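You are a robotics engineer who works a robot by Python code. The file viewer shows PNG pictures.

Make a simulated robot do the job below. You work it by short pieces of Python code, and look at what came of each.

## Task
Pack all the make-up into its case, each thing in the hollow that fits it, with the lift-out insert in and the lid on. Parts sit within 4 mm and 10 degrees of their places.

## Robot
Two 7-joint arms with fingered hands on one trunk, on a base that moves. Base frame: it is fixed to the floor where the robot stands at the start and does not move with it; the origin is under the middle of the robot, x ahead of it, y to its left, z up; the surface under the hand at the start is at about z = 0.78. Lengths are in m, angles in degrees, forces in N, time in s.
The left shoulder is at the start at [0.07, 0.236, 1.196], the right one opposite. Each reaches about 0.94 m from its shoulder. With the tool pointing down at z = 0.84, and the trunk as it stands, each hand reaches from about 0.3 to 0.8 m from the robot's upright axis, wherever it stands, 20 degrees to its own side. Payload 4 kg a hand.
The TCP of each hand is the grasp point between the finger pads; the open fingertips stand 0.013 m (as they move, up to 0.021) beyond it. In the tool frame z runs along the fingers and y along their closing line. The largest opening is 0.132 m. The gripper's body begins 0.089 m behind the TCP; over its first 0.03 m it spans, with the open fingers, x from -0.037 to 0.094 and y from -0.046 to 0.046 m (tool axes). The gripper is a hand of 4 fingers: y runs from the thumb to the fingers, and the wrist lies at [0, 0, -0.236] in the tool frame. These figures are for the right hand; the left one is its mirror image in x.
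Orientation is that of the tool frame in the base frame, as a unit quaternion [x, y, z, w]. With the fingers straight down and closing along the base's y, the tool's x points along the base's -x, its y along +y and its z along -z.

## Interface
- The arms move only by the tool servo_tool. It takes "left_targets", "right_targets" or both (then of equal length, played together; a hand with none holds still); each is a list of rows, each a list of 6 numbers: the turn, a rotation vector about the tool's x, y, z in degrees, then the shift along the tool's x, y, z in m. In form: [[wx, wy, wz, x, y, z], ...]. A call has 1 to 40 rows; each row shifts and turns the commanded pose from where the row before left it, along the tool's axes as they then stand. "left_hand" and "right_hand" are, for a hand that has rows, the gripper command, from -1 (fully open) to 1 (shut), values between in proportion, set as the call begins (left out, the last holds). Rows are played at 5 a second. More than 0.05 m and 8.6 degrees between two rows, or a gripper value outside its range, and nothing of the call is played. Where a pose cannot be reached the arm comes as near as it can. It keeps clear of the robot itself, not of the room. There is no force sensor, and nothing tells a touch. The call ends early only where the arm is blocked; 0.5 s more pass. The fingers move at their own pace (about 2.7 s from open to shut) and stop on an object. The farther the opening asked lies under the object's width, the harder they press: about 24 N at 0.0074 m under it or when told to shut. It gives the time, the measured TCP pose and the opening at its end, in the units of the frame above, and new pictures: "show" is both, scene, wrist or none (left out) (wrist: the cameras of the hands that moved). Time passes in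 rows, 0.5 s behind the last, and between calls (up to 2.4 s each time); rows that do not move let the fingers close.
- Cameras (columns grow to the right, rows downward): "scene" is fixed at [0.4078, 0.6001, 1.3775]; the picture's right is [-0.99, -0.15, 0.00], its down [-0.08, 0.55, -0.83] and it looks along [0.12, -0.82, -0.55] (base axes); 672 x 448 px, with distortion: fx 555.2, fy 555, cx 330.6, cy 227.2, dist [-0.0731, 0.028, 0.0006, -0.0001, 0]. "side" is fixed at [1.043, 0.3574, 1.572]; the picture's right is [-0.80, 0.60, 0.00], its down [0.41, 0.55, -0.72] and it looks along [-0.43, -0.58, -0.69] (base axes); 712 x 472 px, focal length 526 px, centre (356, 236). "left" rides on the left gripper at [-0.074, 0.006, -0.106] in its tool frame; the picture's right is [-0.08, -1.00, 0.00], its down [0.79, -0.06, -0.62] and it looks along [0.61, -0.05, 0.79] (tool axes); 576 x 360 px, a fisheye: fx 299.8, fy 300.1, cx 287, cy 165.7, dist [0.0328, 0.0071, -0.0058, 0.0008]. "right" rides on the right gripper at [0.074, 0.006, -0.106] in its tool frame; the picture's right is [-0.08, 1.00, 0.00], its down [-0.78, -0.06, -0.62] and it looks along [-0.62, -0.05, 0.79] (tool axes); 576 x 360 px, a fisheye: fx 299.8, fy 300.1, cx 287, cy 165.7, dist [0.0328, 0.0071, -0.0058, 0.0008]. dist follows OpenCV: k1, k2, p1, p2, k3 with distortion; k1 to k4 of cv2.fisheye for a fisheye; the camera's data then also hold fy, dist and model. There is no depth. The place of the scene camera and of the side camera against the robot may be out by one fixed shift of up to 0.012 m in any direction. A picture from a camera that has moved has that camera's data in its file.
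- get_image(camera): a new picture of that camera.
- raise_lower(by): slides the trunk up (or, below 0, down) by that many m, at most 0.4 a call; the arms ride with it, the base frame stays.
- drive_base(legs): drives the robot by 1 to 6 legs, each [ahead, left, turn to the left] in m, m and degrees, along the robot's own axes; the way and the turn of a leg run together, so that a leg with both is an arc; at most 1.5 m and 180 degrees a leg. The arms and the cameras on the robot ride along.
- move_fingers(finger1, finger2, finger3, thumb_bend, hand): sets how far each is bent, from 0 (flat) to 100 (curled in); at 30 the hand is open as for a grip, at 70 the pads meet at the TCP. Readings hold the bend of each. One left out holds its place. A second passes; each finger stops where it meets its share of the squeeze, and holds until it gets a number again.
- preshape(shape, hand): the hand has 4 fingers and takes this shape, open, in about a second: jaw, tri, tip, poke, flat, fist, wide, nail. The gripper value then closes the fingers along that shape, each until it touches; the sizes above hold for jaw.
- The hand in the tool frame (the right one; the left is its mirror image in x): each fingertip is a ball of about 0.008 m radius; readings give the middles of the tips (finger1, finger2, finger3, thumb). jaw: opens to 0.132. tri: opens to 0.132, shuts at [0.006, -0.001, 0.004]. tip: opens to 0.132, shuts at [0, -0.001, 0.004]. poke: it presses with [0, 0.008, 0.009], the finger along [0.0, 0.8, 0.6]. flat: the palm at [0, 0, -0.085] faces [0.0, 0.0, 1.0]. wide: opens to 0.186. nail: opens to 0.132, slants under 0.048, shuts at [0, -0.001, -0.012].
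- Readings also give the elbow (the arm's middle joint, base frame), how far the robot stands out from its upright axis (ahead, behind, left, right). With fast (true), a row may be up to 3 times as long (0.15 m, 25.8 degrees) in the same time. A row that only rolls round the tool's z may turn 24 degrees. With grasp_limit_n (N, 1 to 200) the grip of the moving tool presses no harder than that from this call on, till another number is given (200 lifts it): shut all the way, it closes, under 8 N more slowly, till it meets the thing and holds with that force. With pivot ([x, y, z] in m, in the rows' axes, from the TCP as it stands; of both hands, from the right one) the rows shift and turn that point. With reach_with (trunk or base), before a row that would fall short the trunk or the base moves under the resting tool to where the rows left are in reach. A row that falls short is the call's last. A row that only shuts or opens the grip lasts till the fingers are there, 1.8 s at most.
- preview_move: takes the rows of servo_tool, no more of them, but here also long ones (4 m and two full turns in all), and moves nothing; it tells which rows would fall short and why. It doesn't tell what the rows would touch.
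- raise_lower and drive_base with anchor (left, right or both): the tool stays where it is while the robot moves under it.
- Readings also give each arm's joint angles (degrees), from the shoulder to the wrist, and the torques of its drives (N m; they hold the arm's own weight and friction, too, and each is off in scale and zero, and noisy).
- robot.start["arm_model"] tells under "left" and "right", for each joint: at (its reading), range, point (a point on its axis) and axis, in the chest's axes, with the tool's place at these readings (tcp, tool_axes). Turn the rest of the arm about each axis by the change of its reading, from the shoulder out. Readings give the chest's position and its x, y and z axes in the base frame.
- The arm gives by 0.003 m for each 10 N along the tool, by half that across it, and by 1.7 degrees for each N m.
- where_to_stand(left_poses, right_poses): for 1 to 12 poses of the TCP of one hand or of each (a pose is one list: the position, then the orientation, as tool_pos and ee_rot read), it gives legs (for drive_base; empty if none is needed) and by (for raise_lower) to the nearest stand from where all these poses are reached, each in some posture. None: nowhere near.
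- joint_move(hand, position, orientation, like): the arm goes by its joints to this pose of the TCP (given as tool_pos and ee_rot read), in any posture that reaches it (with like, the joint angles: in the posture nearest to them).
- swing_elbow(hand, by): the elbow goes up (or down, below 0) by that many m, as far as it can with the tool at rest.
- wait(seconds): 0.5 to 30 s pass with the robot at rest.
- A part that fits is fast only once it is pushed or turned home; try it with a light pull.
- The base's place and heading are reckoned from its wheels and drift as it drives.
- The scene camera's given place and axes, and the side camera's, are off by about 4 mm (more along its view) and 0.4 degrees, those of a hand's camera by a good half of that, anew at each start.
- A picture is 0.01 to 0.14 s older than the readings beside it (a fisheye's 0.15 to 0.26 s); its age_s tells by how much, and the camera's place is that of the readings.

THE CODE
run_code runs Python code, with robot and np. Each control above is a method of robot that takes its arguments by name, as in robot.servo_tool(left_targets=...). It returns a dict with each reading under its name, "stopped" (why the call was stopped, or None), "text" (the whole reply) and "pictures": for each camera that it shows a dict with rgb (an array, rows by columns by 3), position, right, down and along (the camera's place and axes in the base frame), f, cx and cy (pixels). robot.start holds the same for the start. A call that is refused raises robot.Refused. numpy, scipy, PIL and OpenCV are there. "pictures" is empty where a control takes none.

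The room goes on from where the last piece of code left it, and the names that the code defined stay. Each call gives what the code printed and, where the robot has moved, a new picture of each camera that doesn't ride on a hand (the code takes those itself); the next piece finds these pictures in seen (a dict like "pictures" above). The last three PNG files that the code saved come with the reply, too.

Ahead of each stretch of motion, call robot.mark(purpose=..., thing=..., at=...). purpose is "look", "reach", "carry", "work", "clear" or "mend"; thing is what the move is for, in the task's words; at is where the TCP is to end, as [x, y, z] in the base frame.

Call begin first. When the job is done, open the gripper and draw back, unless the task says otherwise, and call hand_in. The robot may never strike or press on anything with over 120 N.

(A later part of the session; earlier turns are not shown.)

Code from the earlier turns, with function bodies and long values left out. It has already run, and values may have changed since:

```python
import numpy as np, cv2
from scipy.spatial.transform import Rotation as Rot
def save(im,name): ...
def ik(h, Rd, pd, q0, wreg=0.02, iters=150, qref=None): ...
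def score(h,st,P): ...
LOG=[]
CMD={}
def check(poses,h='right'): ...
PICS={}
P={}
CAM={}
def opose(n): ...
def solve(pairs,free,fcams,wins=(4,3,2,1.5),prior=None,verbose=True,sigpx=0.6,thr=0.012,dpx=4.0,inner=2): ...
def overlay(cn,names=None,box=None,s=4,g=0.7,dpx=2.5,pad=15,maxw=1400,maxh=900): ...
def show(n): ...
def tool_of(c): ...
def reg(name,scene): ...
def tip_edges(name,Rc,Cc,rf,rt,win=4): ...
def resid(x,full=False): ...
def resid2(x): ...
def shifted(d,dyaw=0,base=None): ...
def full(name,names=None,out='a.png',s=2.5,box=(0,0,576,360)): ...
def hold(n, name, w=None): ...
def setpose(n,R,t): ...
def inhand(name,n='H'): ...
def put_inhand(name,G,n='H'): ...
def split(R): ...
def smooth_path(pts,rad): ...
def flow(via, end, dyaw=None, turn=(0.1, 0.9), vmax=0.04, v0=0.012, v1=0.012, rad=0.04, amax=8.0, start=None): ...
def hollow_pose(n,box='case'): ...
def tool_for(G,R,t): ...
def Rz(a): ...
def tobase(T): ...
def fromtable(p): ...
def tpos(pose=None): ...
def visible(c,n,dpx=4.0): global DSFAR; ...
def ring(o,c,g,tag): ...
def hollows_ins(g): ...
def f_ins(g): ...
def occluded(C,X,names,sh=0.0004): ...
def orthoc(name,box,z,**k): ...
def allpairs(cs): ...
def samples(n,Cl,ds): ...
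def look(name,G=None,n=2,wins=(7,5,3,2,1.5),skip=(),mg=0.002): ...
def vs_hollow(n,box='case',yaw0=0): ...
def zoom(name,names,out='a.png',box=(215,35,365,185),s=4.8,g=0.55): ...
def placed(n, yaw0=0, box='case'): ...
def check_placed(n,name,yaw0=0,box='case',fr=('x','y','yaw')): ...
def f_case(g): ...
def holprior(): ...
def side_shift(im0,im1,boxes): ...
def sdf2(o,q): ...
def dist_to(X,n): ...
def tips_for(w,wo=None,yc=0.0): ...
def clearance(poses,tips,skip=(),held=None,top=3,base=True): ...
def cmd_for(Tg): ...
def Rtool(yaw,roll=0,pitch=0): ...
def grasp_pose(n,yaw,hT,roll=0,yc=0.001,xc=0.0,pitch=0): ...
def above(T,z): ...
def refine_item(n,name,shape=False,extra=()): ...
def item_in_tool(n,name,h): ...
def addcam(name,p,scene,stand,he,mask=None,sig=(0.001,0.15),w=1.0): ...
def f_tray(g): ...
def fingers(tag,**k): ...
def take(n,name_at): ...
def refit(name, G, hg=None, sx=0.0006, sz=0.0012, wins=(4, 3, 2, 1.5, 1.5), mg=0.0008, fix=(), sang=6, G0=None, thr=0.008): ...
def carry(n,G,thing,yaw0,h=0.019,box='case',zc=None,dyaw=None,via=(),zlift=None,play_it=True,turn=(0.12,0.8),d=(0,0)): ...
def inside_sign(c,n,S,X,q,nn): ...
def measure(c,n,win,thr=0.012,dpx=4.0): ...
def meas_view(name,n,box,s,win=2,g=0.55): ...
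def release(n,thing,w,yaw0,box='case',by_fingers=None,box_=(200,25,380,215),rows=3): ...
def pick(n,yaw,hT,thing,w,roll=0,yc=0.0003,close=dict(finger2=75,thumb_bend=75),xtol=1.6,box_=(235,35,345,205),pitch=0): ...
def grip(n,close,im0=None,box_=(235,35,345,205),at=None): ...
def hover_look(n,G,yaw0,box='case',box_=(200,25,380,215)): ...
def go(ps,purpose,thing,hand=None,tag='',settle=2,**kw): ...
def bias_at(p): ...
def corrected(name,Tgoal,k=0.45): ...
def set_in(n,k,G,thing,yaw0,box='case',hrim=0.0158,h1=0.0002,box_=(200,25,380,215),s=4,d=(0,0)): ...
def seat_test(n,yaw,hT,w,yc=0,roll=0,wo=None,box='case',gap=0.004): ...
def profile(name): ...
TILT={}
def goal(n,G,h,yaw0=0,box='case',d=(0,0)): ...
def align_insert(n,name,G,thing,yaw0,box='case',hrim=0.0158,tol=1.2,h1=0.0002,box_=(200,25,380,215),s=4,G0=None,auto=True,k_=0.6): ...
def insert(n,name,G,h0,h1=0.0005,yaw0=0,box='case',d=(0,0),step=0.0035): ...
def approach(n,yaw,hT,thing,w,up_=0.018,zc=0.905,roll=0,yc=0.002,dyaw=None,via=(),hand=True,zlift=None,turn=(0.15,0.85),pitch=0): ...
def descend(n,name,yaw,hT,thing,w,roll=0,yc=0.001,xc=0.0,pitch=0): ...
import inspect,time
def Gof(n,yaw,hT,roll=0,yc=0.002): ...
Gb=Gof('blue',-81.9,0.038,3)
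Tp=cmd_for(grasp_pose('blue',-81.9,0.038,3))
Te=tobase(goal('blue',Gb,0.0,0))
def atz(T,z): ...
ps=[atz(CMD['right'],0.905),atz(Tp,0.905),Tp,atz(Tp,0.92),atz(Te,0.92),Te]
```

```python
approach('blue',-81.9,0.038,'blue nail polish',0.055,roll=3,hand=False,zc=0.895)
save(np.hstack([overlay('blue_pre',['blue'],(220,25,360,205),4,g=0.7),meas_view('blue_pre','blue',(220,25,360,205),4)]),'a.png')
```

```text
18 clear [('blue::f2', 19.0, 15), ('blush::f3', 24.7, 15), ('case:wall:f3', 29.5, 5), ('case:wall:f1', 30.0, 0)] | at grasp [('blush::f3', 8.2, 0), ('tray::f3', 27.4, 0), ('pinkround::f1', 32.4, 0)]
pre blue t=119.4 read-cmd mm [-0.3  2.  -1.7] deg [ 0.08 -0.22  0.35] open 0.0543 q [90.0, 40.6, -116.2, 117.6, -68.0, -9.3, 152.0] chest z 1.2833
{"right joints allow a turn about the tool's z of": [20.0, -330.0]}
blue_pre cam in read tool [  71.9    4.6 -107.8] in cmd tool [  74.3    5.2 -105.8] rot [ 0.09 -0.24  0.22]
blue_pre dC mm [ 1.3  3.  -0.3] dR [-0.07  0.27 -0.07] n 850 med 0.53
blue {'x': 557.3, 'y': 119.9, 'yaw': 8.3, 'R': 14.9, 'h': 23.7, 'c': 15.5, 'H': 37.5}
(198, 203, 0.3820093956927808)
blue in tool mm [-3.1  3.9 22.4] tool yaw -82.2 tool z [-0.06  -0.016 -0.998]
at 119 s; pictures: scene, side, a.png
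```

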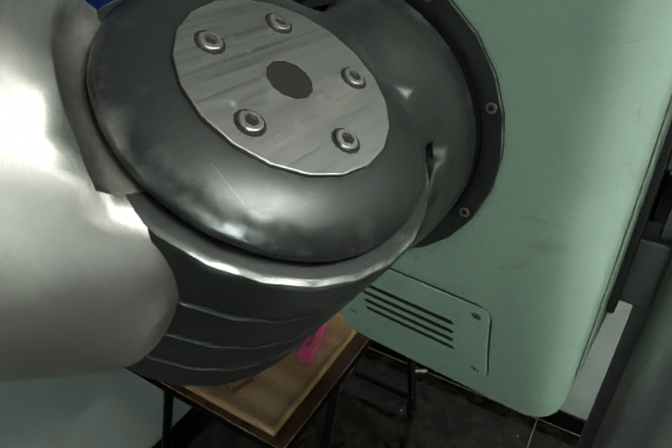

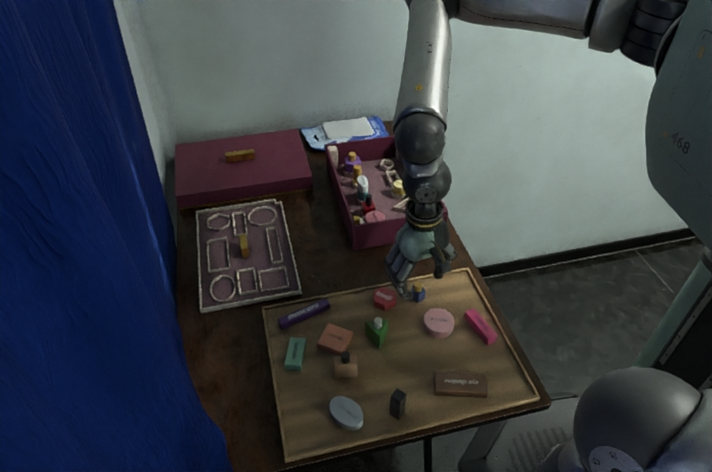

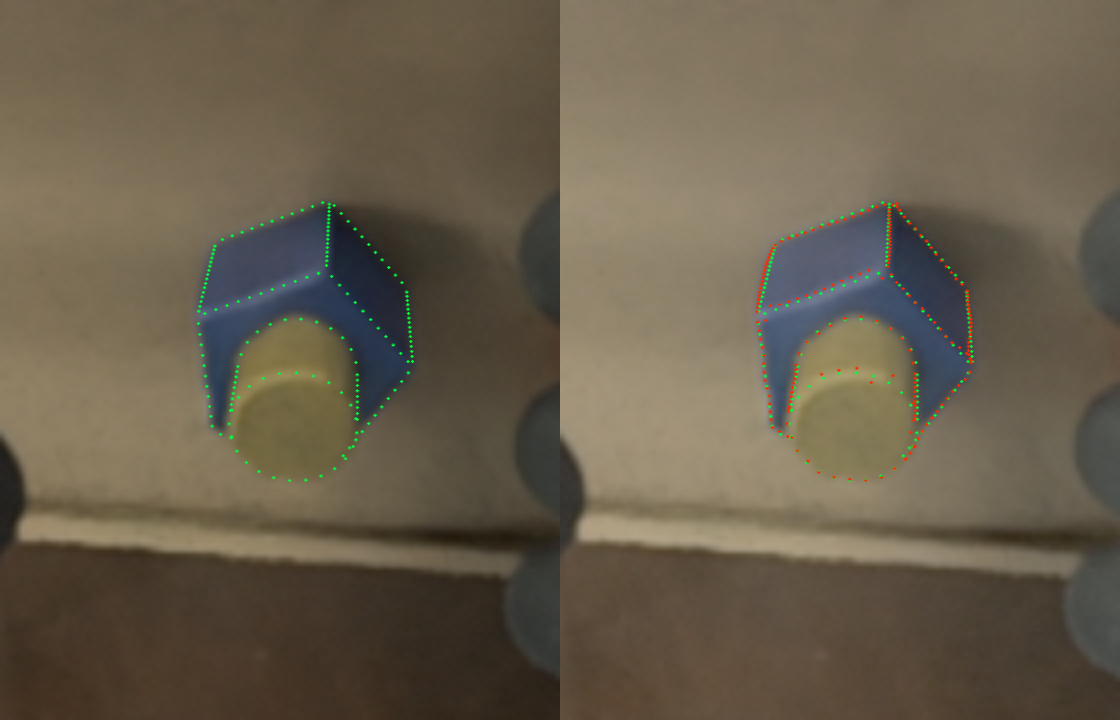

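```python
bx=(230,35,350,205)
G,G0=pick('blue',-81.9,0.038,'blue nail polish',0.029,roll=3,yc=0.002,box_=bx)
```

```text
clear [('blue::f2', 1.1, 3), ('blush::f3', 17.2, 3), ('tray::f3', 25.8, 3)]
at blue t=120.8 read-cmd mm [-2.4  0.6 -1.5] deg [-0.15 -0.22 -0.09] open 0.0287 q [88.0, 40.8, -116.9, 116.3, -66.2, -11.3, 149.7] chest z 1.2833
{"right joints allow a turn about the tool's z of": [20.0, -330.0]}
blue_at cam in read tool [  73.3    6.7 -107.8] in cmd tool [  74.6    4.1 -105.9] rot [-0.   -0.24 -0.2 ]
blue_at dC mm [-0.6  1.5 -0.4] dR [-0.16  0.3  -0.21] n 734 med 0.34
blue {'x': 557.3, 'y': 119.9, 'yaw': 7.9, 'R': 14.9, 'h': 23.6, 'c': 15.6, 'H': 37.3}
(175, 183, 0.3511655997892926)
blue in tool mm [-0.3  4.6  4.6] tool yaw -81.8 tool z [-0.055 -0.013 -0.998]
pinch t 122.2 [[23.4, 22.4, 4.7], [-0.2, 16.9, 4.0], [-22.3, 22.5, 5.1], [0.0, -12.1, 3.4]] [61.0, 65.0, 61.0, 68.0] 0.027
blue_grip cam in read tool [  72.     5.1 -107.8] in cmd tool [  73.2    3.7 -107.1] rot [-0.17 -0.23 -0.16]
blue_grip dC mm [-0.9  2.   0.1] dR [-0.15  0.41 -0.15] n 728 med 0.33
in hand: bottom [ 0.1  3.8 37.5] grip [0.2 2.2 5. ] up [ 0.2 -2.8] yaw 88.9 fit [(92, 146, 0.49)] sd z 0.9
at 122 s; pictures: scene, side, a.png
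```

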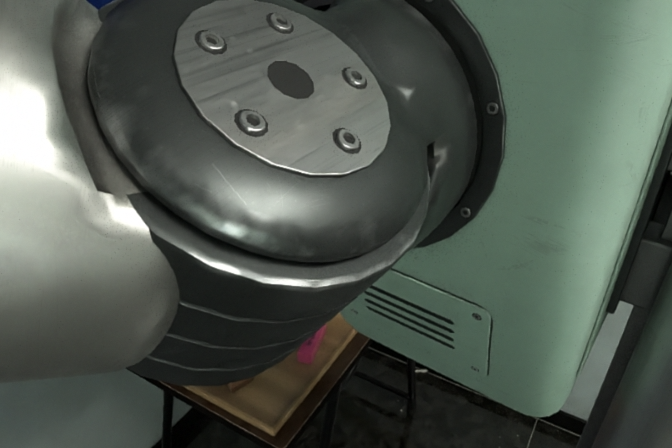

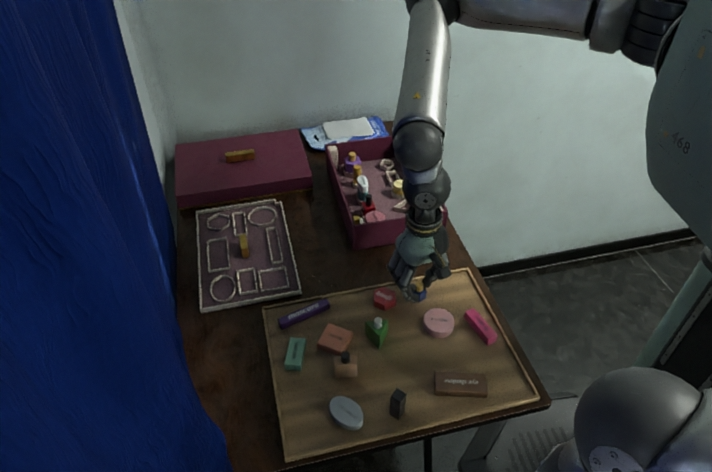

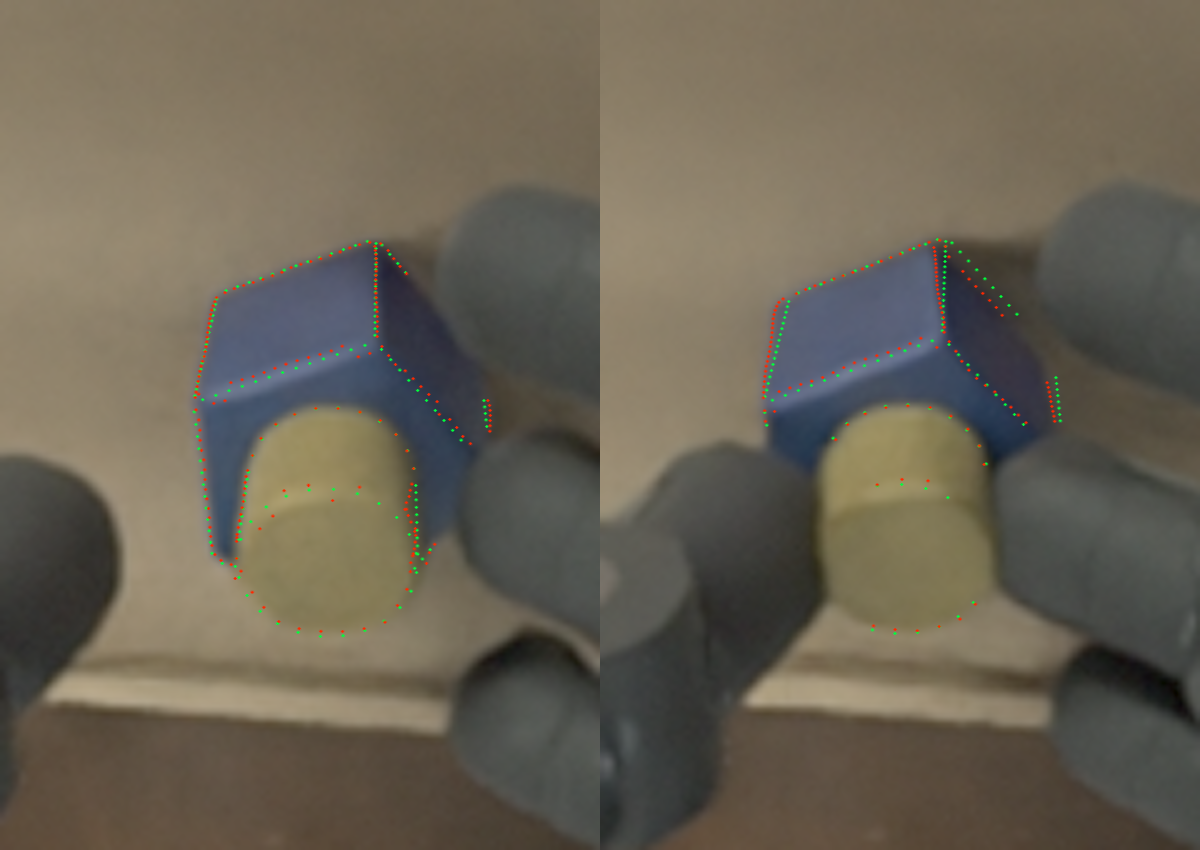

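```python
Gt=(Rot.from_euler('x',2.0,degrees=True).as_matrix()@G[0],G[1]+np.array([0,-0.0011,0]))
print(np.degrees(Gt[0][:2,2]))
G=refit('blue_grip',Gt,sx=0.0012,wins=(4,4,3,3,2,2))
save(meas_view('blue_grip','H',bx,6),'a.png')
```

```text
[ 0.246 -0.779]
in hand: bottom [-0.2  2.4 37.2] grip [0.6 2.7 4.7] up [1.4 0.7] yaw 89.4 fit [(146, 150, 0.17)] sd z 0.7
at 122 s; pictures: a.png
```

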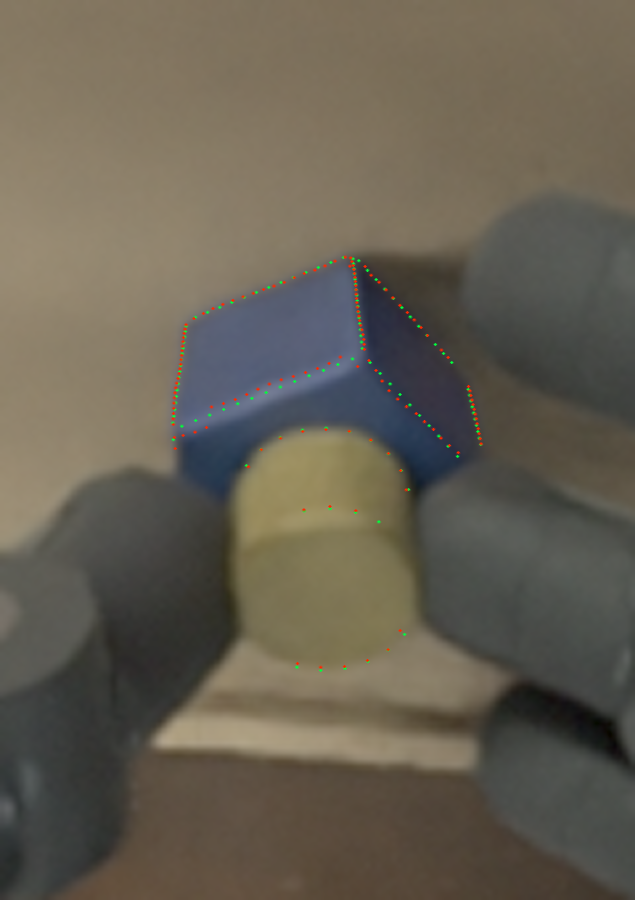

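```python
tips=LOG[-1]['right_fingertips']
for a in (0,2,3,4,5):
    TILT['blue']=Rot.from_euler('y',a,degrees=True).as_matrix()
    Te=tobase(goal('blue',G,0.0,0)); print(a,np.round(split(Te[0])[0],1),np.round(np.degrees(split(Te[0])[1]),1),clearance([Te],tips,top=2),clearance([Te],tips_for(0.026,yc=0.0),top=2))
show('case')
print({k:round(v*1000,2) for k,v in P.items() if k.startswith('case.') and 'blue' in k})
```

```text
0 -91.3 [-0.7  1.4  0. ] [('case:wall:f4', 3.4, 0), ('purple_p::f1', 31.6, 0)] [('case:wall:f4', 0.1, 0), ('purple_p::f2', 31.4, 0)]
2 -91.4 [ 1.3  1.3 -0. ] [('case:wall:f3', 3.6, 0), ('purple_p::f1', 29.8, 0)] [('case:wall:f4', 2.8, 0), ('purple_p::f2', 29.6, 0)]
3 -91.4 [ 2.3  1.3 -0. ] [('case:wall:f3', 3.6, 0), ('purple_p::f1', 29.0, 0)] [('case:wall:f3', 3.6, 0), ('purple_p::f2', 28.7, 0)]
4 -91.4 [ 3.3  1.3 -0. ] [('case:wall:f3', 3.6, 0), ('purple_p::f1', 28.1, 0)] [('case:wall:f3', 3.6, 0), ('purple_p::f2', 27.8, 0)]
5 -91.5 [ 4.3  1.3 -0. ] [('case:wall:f3', 3.6, 0), ('purple_p::f1', 27.2, 0)] [('case:wall:f3', 3.7, 0), ('purple_p::f2', 26.8, 0)]
case {'x': 542.2, 'y': -188.9, 'yaw': -0.7, 'a': 197.0, 'b': 296.4, 'w': 4.6, 'h': 64.5, 'pw': 20.2, 'ph': 60.2, 'kw': 11.4, 'kh': 76.1, 't': 2.1, 'hr': 13.0, 'jar': 47.0, 'red': 29.4, 'teala': 47.4, 'tealb': 26.2, 'gold': 22.0, 'purple': 22.8, 'black': 20.3, 'green': 27.3, 'yellow': 35.0, 'beigea': 39.0, 'beigeb': 21.0, 'blue': 17.6, 'jarx': 45.2, 'blackx': -45.3, 'jary': 110.3, 'blacky': 110.3, 'redx': 45.2, 'greenx': -45.1, 'redy': 55.2, 'greeny': 55.1, 'tealx': 45.3, 'yellowx': -45.3, 'tealy': 0.0, 'yellowy': 0.1, 'goldx': 45.3, 'beigex': -45.3, 'goldy': -55.3, 'beigey': -55.2, 'purplex': 45.3, 'bluex': -45.3, 'purpley': -110.4, 'bluey': -110.3, 'fz': 4.2, 'pi': 10.9, 'ki': 6.0}
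{'case.blue': np.float64(17.64), 'case.bluex': np.float64(-45.34), 'case.bluey': np.float64(-110.33)}
at 122 s; pictures: none, as the robot has not moved
```

```python
TILT['blue']=Rot.from_euler('yx',[3,-2],degrees=True).as_matrix()
Te=tobase(goal('blue',G,0.0,0)); print(TILT['blue'][:,2],np.round(split(Te[0])[0],1),np.round(np.degrees(split(Te[0])[1]),1),clearance([Te],tips,top=2),clearance([Te],tips_for(0.026,yc=0.0),top=2))
carry('blue',G,'blue nail polish',0,h=0.0185,play_it=False)
```

```text
[0.052 0.035 0.998] -91.4 [ 2.3 -0.7  0. ] [('case:wall:f3', 5.5, 0), ('purple_p::f1', 29.2, 0)] [('case:wall:f4', 4.1, 0), ('purple_p::f2', 28.7, 0)]
18 end yaw -91.4 [ 2.3 -0.7  0. ] clear [('case:blue:held', 5.4, 16), ('case:wall:f3', 7.4, 15), ('case:wall:held', 27.3, 6), ('blush::held', 34.4, 0)]
seated [('case:wall:f3', 5.5, 0), ('purple_p::f1', 29.2, 0), ('gold_p::f1', 39.4, 0)]
at 122 s; pictures: none, as the robot has not moved
```

```python
carry('blue',G,'blue nail polish',0,h=0.0185)
bx=(215,25,365,205)
G,d=hover_look('blue',G,0,box_=bx)
save(full('blue_hov',['case','H']) if False else PICS['blue_hov']['rgb'],'b.png')
```

```text
18 end yaw -91.4 [ 2.3 -0.7  0. ] clear [('case:blue:held', 5.4, 16), ('case:wall:f3', 7.4, 15), ('case:wall:held', 27.3, 6), ('blush::held', 34.4, 0)]
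seated [('case:wall:f3', 5.5, 0), ('purple_p::f1', 29.2, 0), ('gold_p::f1', 39.4, 0)]
hover blue t=127.1 read-cmd mm [-0.7 -0.9  0.4] deg [ 0.21 -0.02  0.01] open 0.0261 q [97.8, 83.9, -122.9, 84.9, -67.4, 2.0, 87.8] chest z 1.2835
{"right joints allow a turn about the tool's z of": [80.0, -260.0]}
blue_hov cam in read tool [  74.8    6.3 -105.1] in cmd tool [  73.9    5.9 -105.4] rot [ 0.25 -0.08  0.01]
blue_hov dC mm [-1.4  0.9  0. ] dR [-0.31  0.27 -0.1 ] n 762 med 0.52
in hand: bottom [ 0.1  4.2 37.1] grip [0.8 4.3 4.9] up [1.4 0.2] yaw 88.5 fit [(139, 148, 0.41)] sd z 0.6
blue vs hollow mm [-1.3  0.7 19. ] yaw 0.7 tilt -2.5 3.2
at 127 s; pictures: scene, side, a.png, b.png
```

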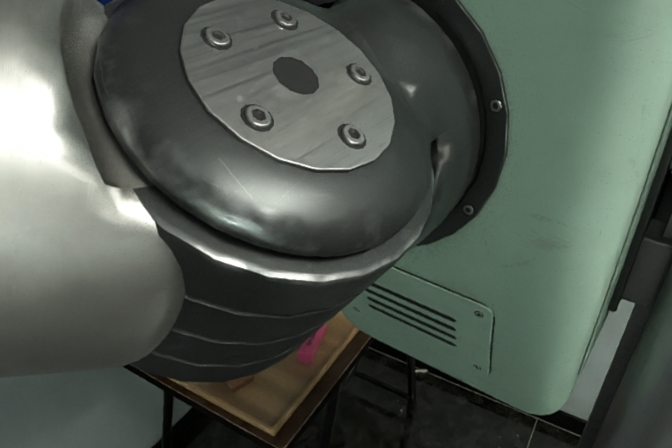

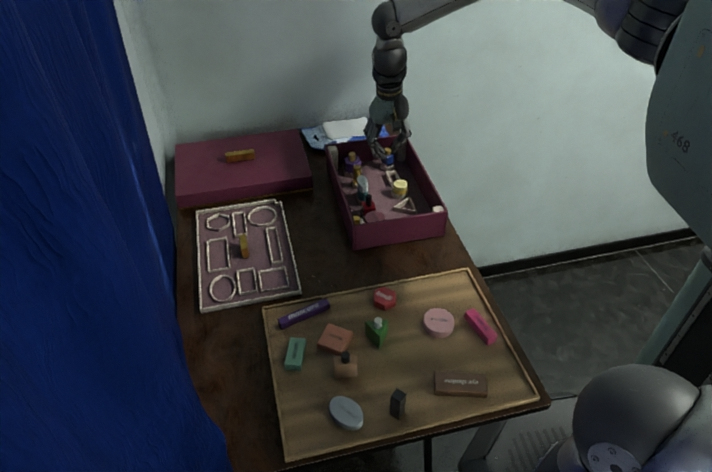

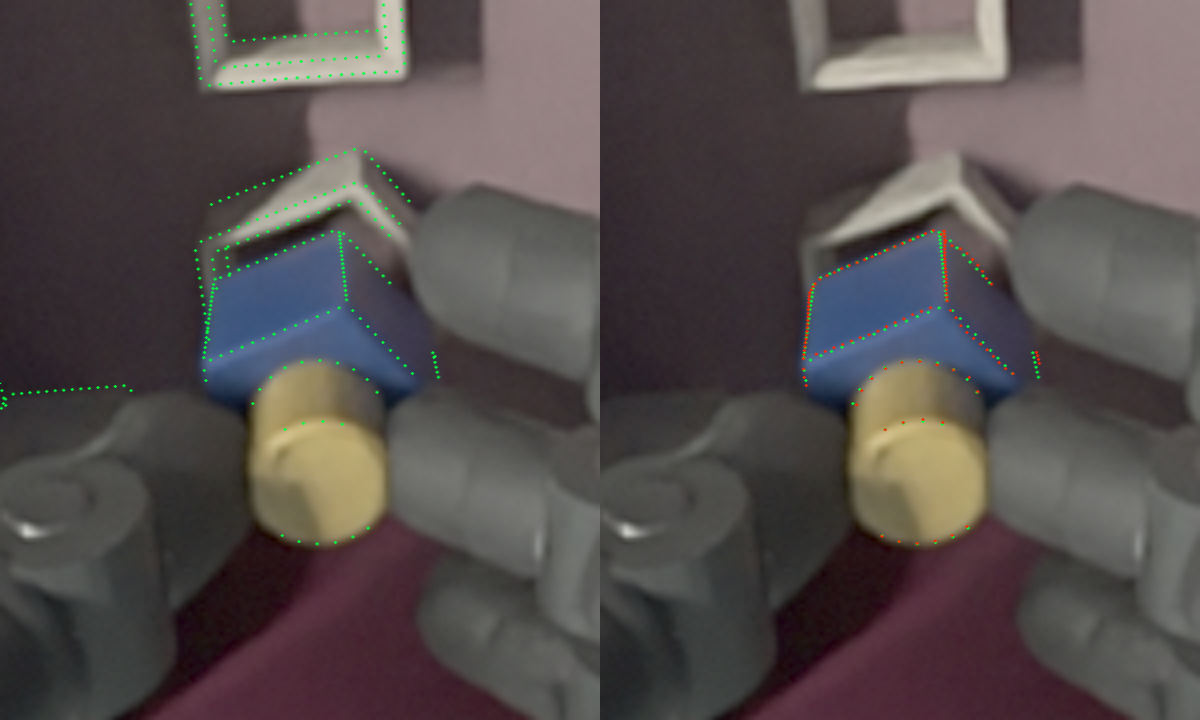

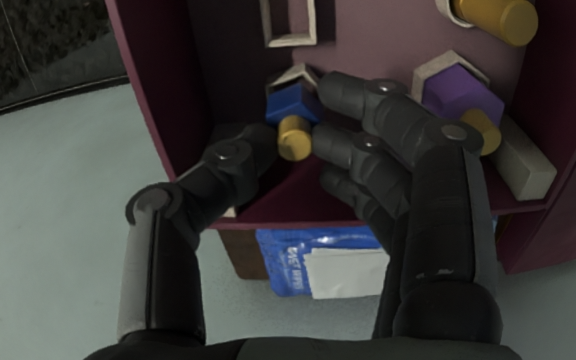

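```python
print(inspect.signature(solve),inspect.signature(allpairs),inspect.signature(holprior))
ks=[k for k in CAM if k.endswith(('_hov','_rim','_in','_rel'))]; print(ks)
print(CAM['blue_hov'].keys(),PICS['blue_hov'].keys())
print({k:v for k,v in CAM['blue_hov'].items() if k not in ('mask','img','rgb') and not isinstance(v,np.ndarray)})
```

```text
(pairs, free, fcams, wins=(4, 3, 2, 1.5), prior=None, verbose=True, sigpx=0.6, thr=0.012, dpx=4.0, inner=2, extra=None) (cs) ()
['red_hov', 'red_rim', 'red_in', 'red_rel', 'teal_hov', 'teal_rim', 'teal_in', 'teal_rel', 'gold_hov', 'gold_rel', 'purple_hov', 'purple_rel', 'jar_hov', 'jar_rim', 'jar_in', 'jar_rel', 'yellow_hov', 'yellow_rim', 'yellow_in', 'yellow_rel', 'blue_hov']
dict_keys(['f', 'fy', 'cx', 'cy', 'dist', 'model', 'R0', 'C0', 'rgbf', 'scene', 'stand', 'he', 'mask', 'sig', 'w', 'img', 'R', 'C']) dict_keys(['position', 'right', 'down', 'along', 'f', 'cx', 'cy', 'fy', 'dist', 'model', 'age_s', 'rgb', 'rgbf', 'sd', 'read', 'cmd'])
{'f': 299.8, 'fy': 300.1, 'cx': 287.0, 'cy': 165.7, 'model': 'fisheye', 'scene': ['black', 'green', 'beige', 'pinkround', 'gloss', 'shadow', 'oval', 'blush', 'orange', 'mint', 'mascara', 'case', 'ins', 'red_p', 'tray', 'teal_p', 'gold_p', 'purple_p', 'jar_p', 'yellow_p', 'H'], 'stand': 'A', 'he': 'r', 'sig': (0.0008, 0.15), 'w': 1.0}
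at 127 s; pictures: none, as the robot has not moved
```

```python
cs=['blue_hov','yellow_hov','yellow_rel','gold_hov','purple_hov','purple_rel','gold_rel','teal_rel','jar_rel']
prs=[(c,o) for c in cs for o in CAM[c]['scene'] if o=='case' or o.endswith('_p')]
fr=['case.'+k for k in ['black','green','beigea','beigeb','blue','yellow']]
old={k:P[k] for k in fr}
st_,sd=solve(prs,fr,cs,wins=(3,2,2,1.5),prior={k:(P[k],0.002) for k in fr},dpx=3)
print({k:(round(old[k]*1000,2),round(P[k]*1000,2),round(sd[k]*1000,2)) for k in fr})
G=refit('blue_hov',G); vs_hollow('blue','case',0)
save(np.hstack([overlay('blue_hov',['case','H'],(215,0,365,185),5,g=0.55),meas_view('blue_hov','case',(215,0,365,185),5)]),'a.png')
```

```text
blue_hov dC mm [-1.6  0.6 -0.1] dR [-0.33  0.22  0.01] n 766 med 0.65
yellow_hov dC mm [-2.7  1.1  0.4] dR [-0.25  0.13  0.04] n 1387 med 0.71
yellow_rel dC mm [-1.2  1.3  0.4] dR [-0.24  0.09 -0.01] n 1431 med 0.73
gold_hov dC mm [-0.3 -1.7 -0.6] dR [ 0.02  0.06 -0.01] n 1084 med 0.44
purple_hov dC mm [-0.9 -0.7 -0.6] dR [-0.11 -0.06 -0.08] n 1017 med 0.41
purple_rel dC mm [-1.1  0.2  1.1] dR [-0.09 -0.03 -0.15] n 1133 med 0.46
gold_rel dC mm [-0.9 -1.1 -0.6] dR [ 0.02  0.04 -0.04] n 1115 med 0.42
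teal_rel dC mm [-1.2 -1.1 -0.6] dR [ 0.02 -0.06 -0.07] n 1255 med 0.39
jar_rel dC mm [-0.   1.   0.2] dR [-0.07  0.1   0.22] n 885 med 0.69
{'case.black': (np.float64(20.26), np.float64(21.19), np.float64(0.1)), 'case.green': (np.float64(27.33), np.float64(26.86), np.float64(0.1)), 'case.beigea': (np.float64(39.0), np.float64(41.37), np.float64(0.08)), 'case.beigeb': (np.float64(21.01), np.float64(20.9), np.float64(0.06)), 'case.blue': (np.float64(17.64), np.float64(17.01), np.float64(0.04)), 'case.yellow': (np.float64(35.03), np.float64(35.06), np.float64(0.08))}
in hand: bottom [ 0.2  4.3 36.8] grip [1.  4.3 4.8] up [1.5 0.1] yaw 88.4 fit [(139, 148, 0.4)] sd z 0.6
blue vs hollow mm [-1.2  0.5 19.1] yaw 0.9 tilt -2.7 3.1
at 127 s; pictures: a.png
```

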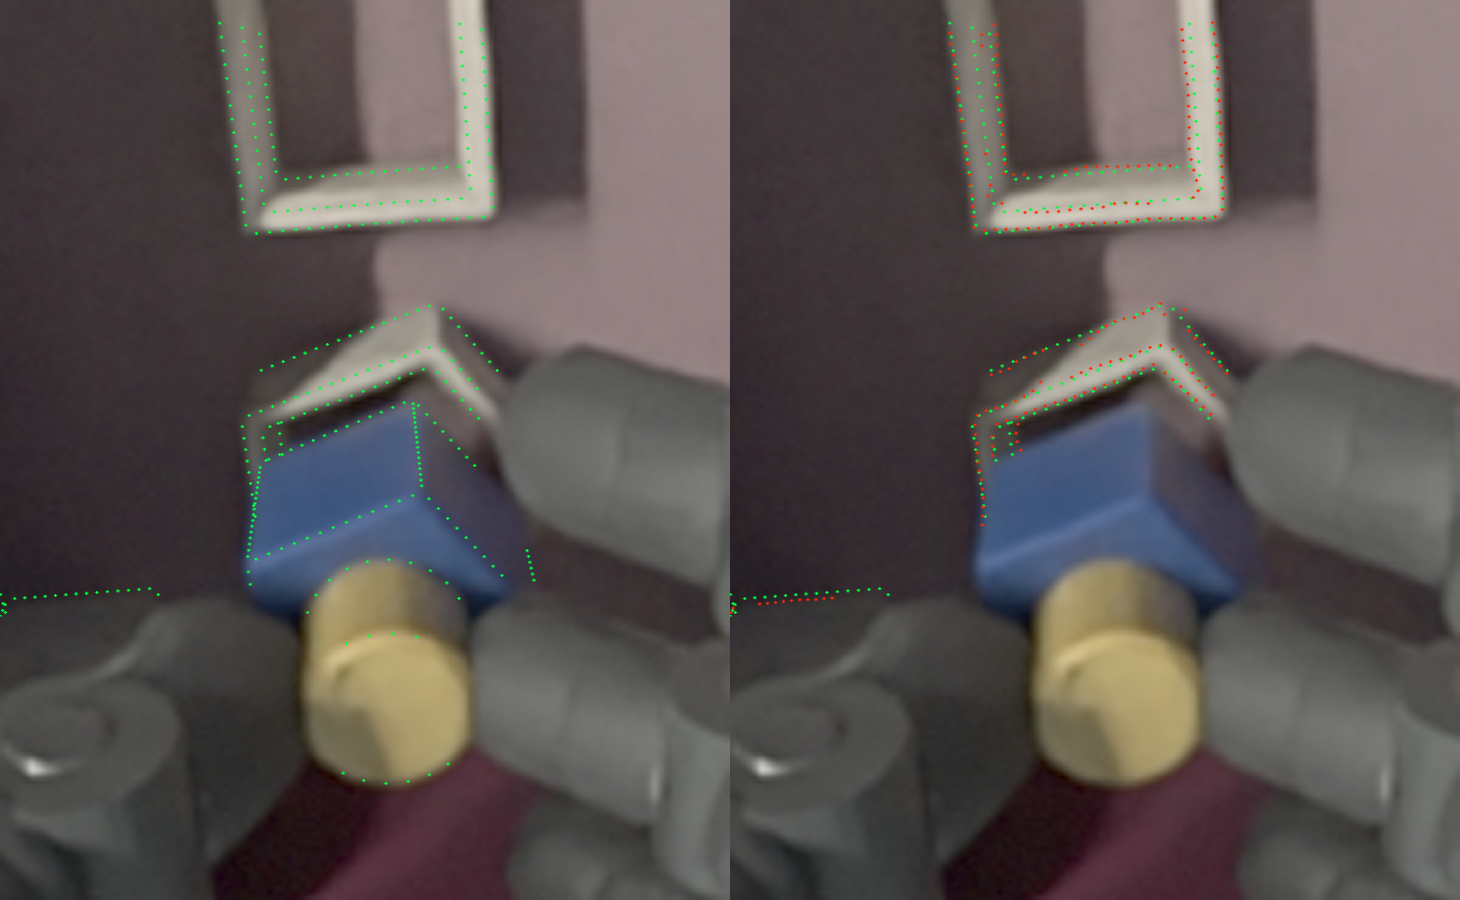

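```python
G,k=align_insert('blue','blue_hov',G,'blue nail polish',0,box_=bx)
```

```text
rim blue t=128.0 read-cmd mm [-2.  -0.5  0.2] deg [ 0.35  0.17 -0.1 ] open 0.0261 q [97.2, 83.5, -123.0, 83.9, -66.9, 3.2, 88.0] chest z 1.2835
{"right joints allow a turn about the tool's z of": [80.0, -260.0]}
blue_rim cam in read tool [  74.4    5.5 -105.3] in cmd tool [  73.5    4.  -105.6] rot [ 0.25  0.13 -0.16]
blue_rim dC mm [-1.   0.6  0.2] dR [-0.24  0.15  0.05] n 784 med 0.69
in hand: bottom [ 0.2  4.3 36.7] grip [1.1 4.2 4.9] up [ 1.6 -0.1] yaw 88.4 fit [(138, 146, 0.31)] sd z 0.6
blue vs hollow mm [-1.1  0.5 16.6] yaw 0.2 tilt -2.1 2.9
in blue t=129.7 read-cmd mm [-1.7 -0.3  1.8] deg [-0.22  0.39 -0.28] open 0.0261 q [94.9, 82.4, -123.6, 82.8, -63.9, 3.8, 88.4] chest z 1.2835
{"right joints allow a turn about the tool's z of": [80.0, -260.0]}
blue_in cam in read tool [  74.9    6.8 -105.1] in cmd tool [  73.8    4.3 -107.4] rot [-0.32  0.13 -0.27]
blue_in dC mm [-1.7  0.7  1.3] dR [-0.04  0.31  0.08] n 863 med 0.68
if unmoved in the hand: blue vs hollow mm [-0.8  0.8  2.4] yaw 0.2 tilt -2.0 2.9
in hand: bottom [ 0.1  4.6 36.7] grip [1.1 4.4 5. ] up [ 1.8 -0.4] yaw 88.3 fit [(94, 102, 0.45)] sd z 0.6
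blue vs hollow mm [-0.5  0.7  2.4] yaw 0.3 tilt -2.2 2.6
at 130 s; pictures: scene, side, a.png, b.png
```

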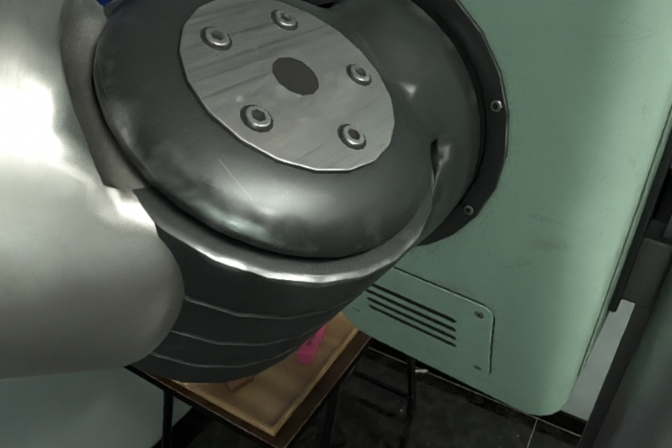

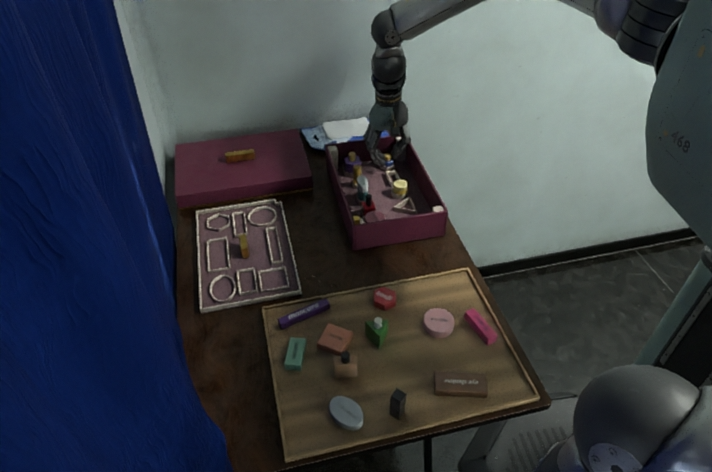

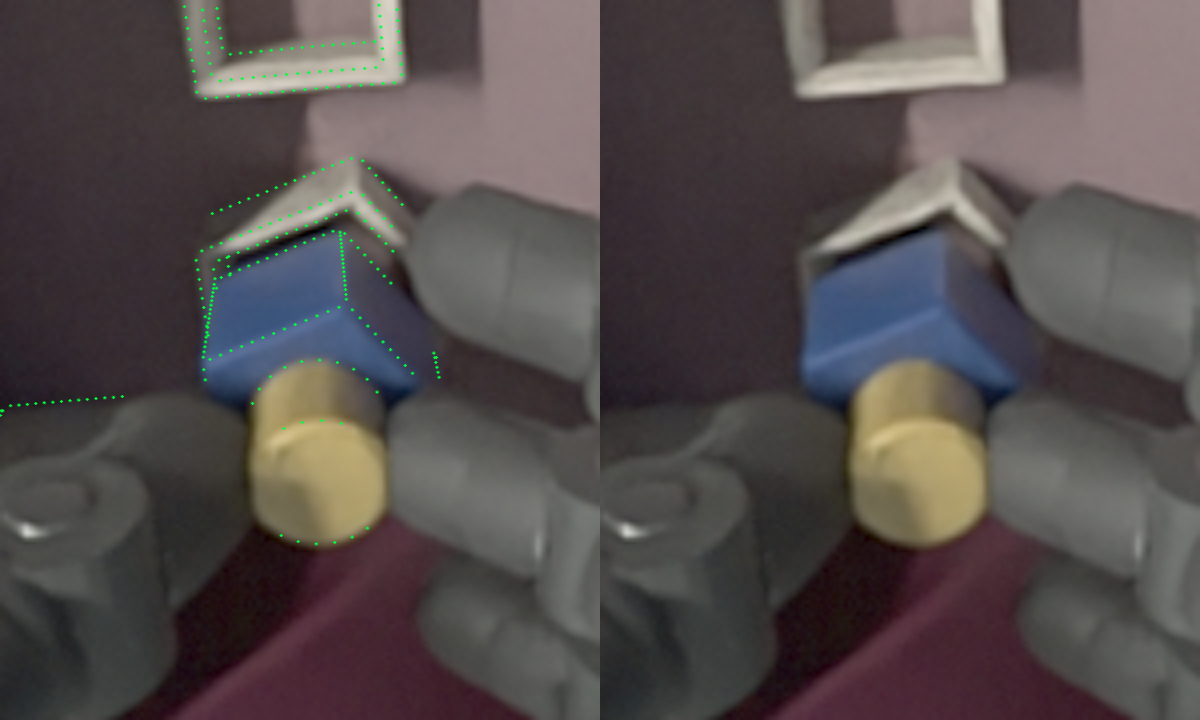

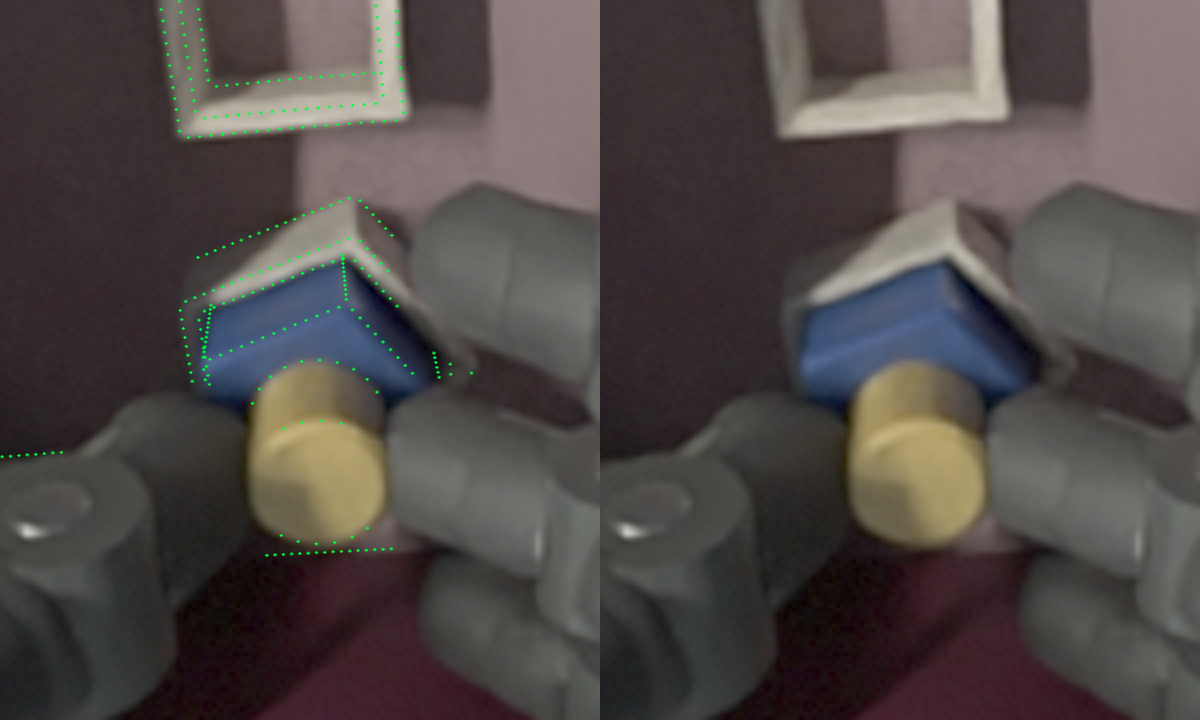

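```python
release('blue','blue nail polish',0.026,0,box_=bx)
for yaw in (-90.7,0,89.3,180): print('beige',yaw,seat_test('beige',yaw,0.054,0.029,0.002,0))
for yaw in (-90.7,-60,-30,0,30,89.3): print('green',yaw,seat_test('green',yaw,0.054,0.029,0.002,0))
for yaw in (-90.7,0,89.3): print('black',yaw,seat_test('black',yaw,0.052,0.031,0.002,0))
```

```text
release blue t=131.4 read-cmd mm [-1.5  0.2  1. ] deg [-0.1   0.2  -0.27] open 0.0252 q [94.8, 82.3, -123.7, 82.8, -63.8, 3.9, 88.4] chest z 1.2835
{"right joints allow a turn about the tool's z of": [80.0, -260.0]}
[[23.4, 22.4, 4.7], [0.5, 23.4, 5.3], [-22.3, 22.5, 5.1], [-0.4, -21.6, 4.1]]
blue_rel cam in read tool [  73.1    6.5 -105.3] in cmd tool [  72.9    4.4 -106.5] rot [-0.07  0.26 -0.31]
blue_rel dC mm [-2.2  0.7  0.3] dR [-0.18  0.14  0.05] n 868 med 0.64
blue placed: off mm [-0.6  0.4  0. ] yaw -2.9 tilt 0.0 0.0 [(129, 147, 0.48214215121704646)]
beige -90.7 ([('case:wall:f4', 9.4, 0), ('yellow_p::f1', 24.7, 0)], array([ 27., -23.]))
beige 0 ([('yellow_p::f2', 15.0, 0), ('blue_p::f4', 15.6, 0)], array([ 27., -23.]))
beige 89.3 ([('case:wall:f3', 1.3, 0), ('yellow_p::f3', 25.4, 0)], array([ 27., -23.]))
beige 180 ([('yellow_p::f4', 14.4, 0), ('blue_p::f2', 16.2, 0)], array([ 27., -23.]))
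green -90.7 ([('case:wall:f4', 9.6, 0), ('yellow_p::f3', 24.7, 0)], array([ 27., -23.]))
green -60 ([('case:wall:f4', 14.0, 0), ('red_p::f3', 27.0, 0)], array([ 27., -23.]))
green -30 ([('yellow_p::f4', 17.9, 0), ('case:wall:f4', 26.5, 0)], array([ 27., -23.]))
green 0 ([('yellow_p::f4', 14.3, 0), ('case:wall:f1', 20.5, 0)], array([ 27., -23.]))
green 30 ([('case:wall:f1', 2.6, 0), ('yellow_p::f4', 18.1, 0)], array([ 27., -23.]))
green 89.3 ([('case:wall:f3', 1.6, 0), ('yellow_p::f1', 25.2, 0)], array([ 27., -23.]))
black -90.7 ([('case:wall:f1', 5.4, 0), ('jar_p::f2', 28.7, 0)], array([ 28., -24.]))
black 0 ([('case:wall:f3', -10.4, 0), ('jar_p::f3', 44.9, 0)], array([ 28., -24.]))
black 89.3 ([('case:post:f3', -12.7, 0), ('jar_p::f4', 33.3, 0)], array([ 28., -24.]))
at 131 s; pictures: scene, side, c.png
```

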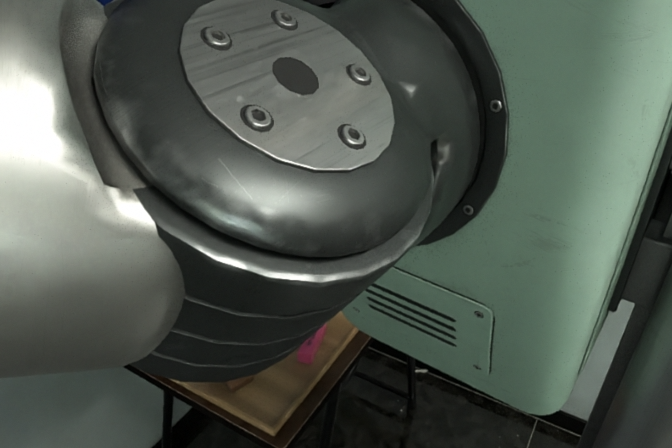

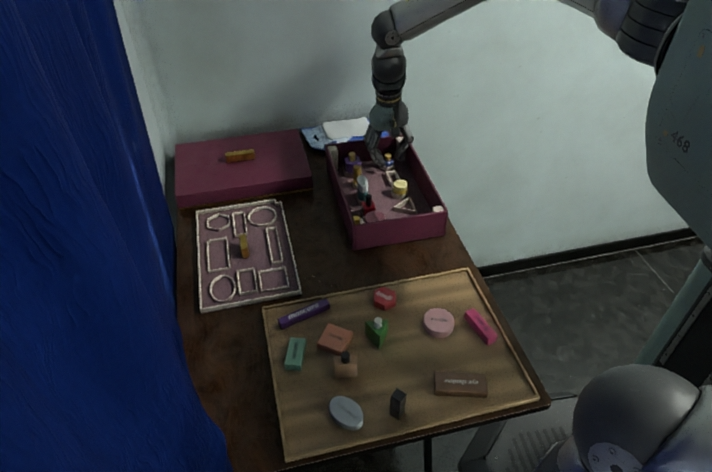

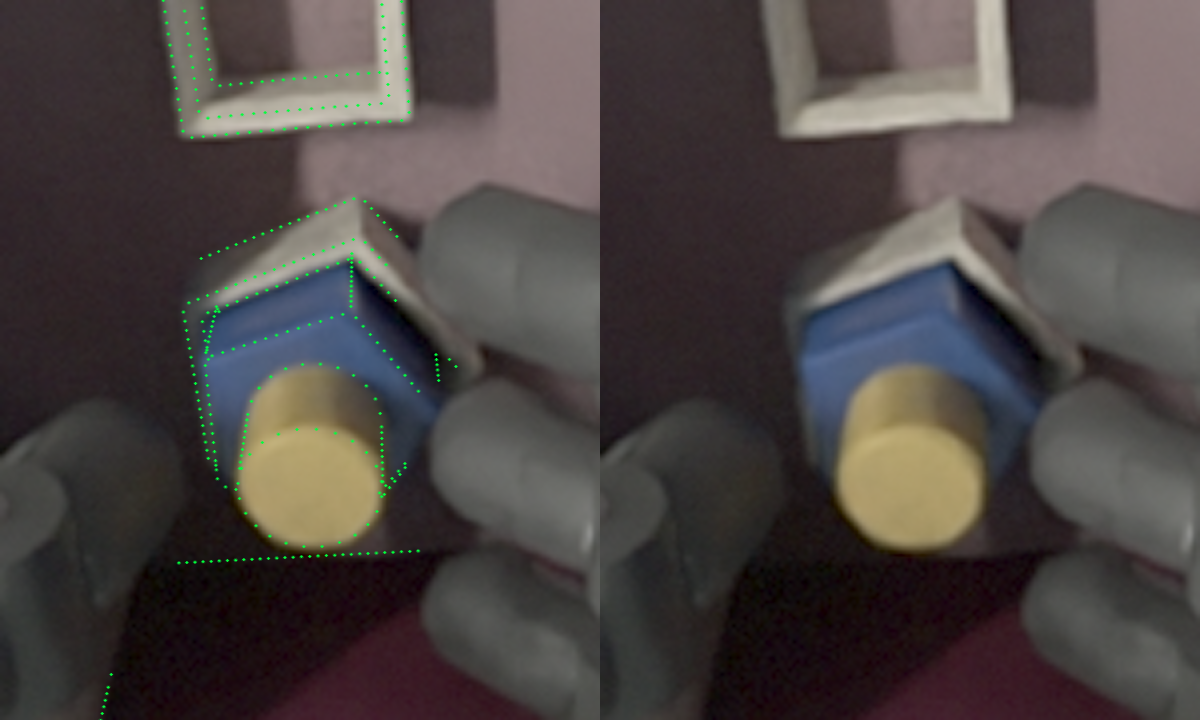

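```python
approach('beige',-8.3,0.054,'beige foundation bottle',0.026,hand=False,zc=0.905)
bx=(215,15,365,205)
save(np.hstack([overlay('beige_pre',['beige'],bx,4,g=0.7),meas_view('beige_pre','beige',bx,4)]),'a.png')
```

```text
22 clear [('beige::f2', 6.8, 19), ('case:wall:f3', 28.2, 0), ('case:key:f3', 29.3, 7), ('case:wall:f1', 42.8, 6)] | at grasp [('orange::f4', 25.5, 0), ('oval::f3', 38.5, 0), ('black::f1', 52.7, 0)]
pre beige t=137.0 read-cmd mm [-1.4  0.5 -0.8] deg [ 0.14  0.08 -0.25] open 0.0249 q [91.4, 10.9, -114.8, 78.1, -66.1, 6.1, 71.4] chest z 1.286
{"right joints allow a turn about the tool's z of": [110.0, -260.0]}
beige_pre cam in read tool [  74.1    4.4 -105.4] in cmd tool [  75.4    4.6 -104.7] rot [ 0.02  0.   -0.16]
beige_pre dC mm [0.7 3.1 1.4] dR [-0.14  0.09  0.04] n 1135 med 0.32
beige {'x': 729.6, 'y': 251.2, 'yaw': -7.1, 'a': 37.6, 'b': 18.3, 'h': 39.3, 'c': 14.7, 'H': 56.0}
(196, 221, 0.22765717686233347)
beige in tool mm [-1.1  1.  23.3] tool yaw -8.1 tool z [ 0.001 -0.006 -1.   ]
at 137 s; pictures: scene, side, a.png
```

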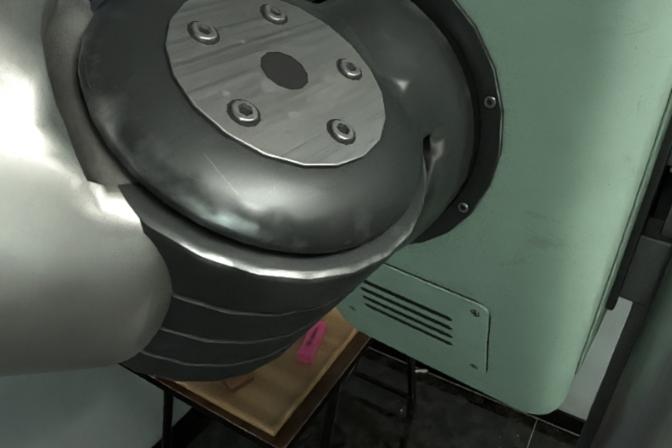

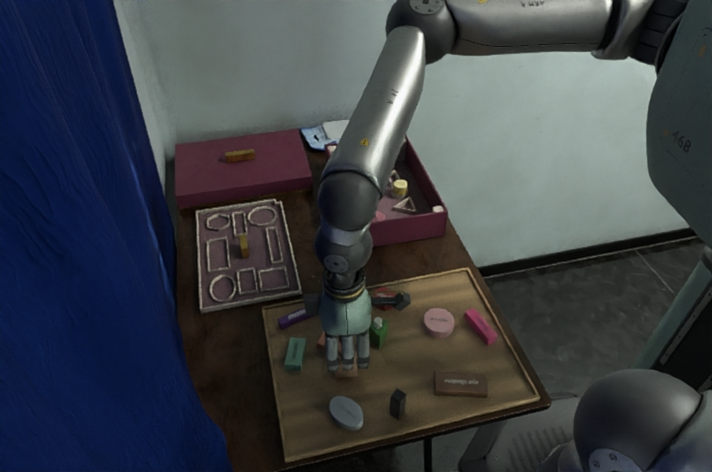

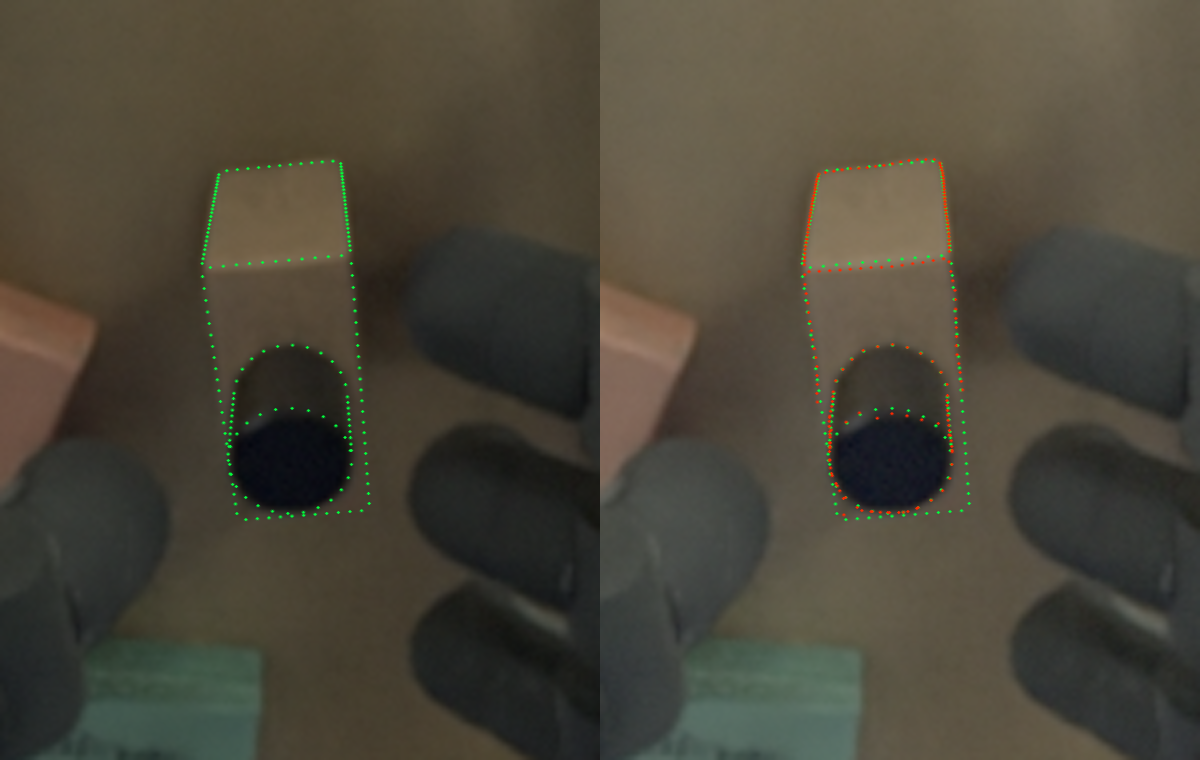

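```python
bx=(230,15,350,205)
G,G0=pick('beige',-7.1,0.054,'beige foundation bottle',0.026,yc=0.002,box_=bx)
```

```text
clear [('beige::f2', 2.2, 3), ('orange::f4', 24.8, 3), ('oval::f3', 38.6, 3)]
at beige t=138.3 read-cmd mm [-1.4  0.4 -0. ] deg [0.43 0.12 0.04] open 0.0249 q [89.7, 10.0, -115.8, 75.9, -64.9, 5.7, 69.4] chest z 1.286
{"right joints allow a turn about the tool's z of": [110.0, -260.0]}
beige_at cam in read tool [  72.8    6.1 -105.6] in cmd tool [  74.1    7.1 -105.7] rot [ 0.46  0.08 -0.1 ]
beige_at dC mm [-0.2  1.   1.3] dR [-0.04  0.14 -0.11] n 1196 med 0.44
beige {'x': 729.7, 'y': 251.2, 'yaw': -7.0, 'a': 37.6, 'b': 18.3, 'h': 39.4, 'c': 14.8, 'H': 55.9}
(182, 206, 0.27557905478816597)
beige in tool mm [-0.9  3.5  5.3] tool yaw -7.2 tool z [-0.003 -0.009 -1.   ]
pinch t 139.4 [[23.3, 20.7, 5.2], [-0.3, 16.0, 3.8], [-21.9, 20.9, 5.2], [-0.1, -11.4, 3.3]] [62.0, 66.0, 62.0, 67.0] 0.0259
beige_grip cam in read tool [  72.8    6.2 -105.7] in cmd tool [  74.     7.  -105.6] rot [ 0.45  0.06 -0.08]
beige_grip dC mm [-0.   1.5  0.7] dR [-0.03  0.15 -0.1 ] n 1259 med 0.42
in hand: bottom [-1.   2.2 54. ] grip [-1.4  3.1  4.7] up [-0.5  1.1] yaw -179.7 fit [(145, 154, 0.16)] sd z 0.6
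at 139 s; pictures: scene, side, a.png
```

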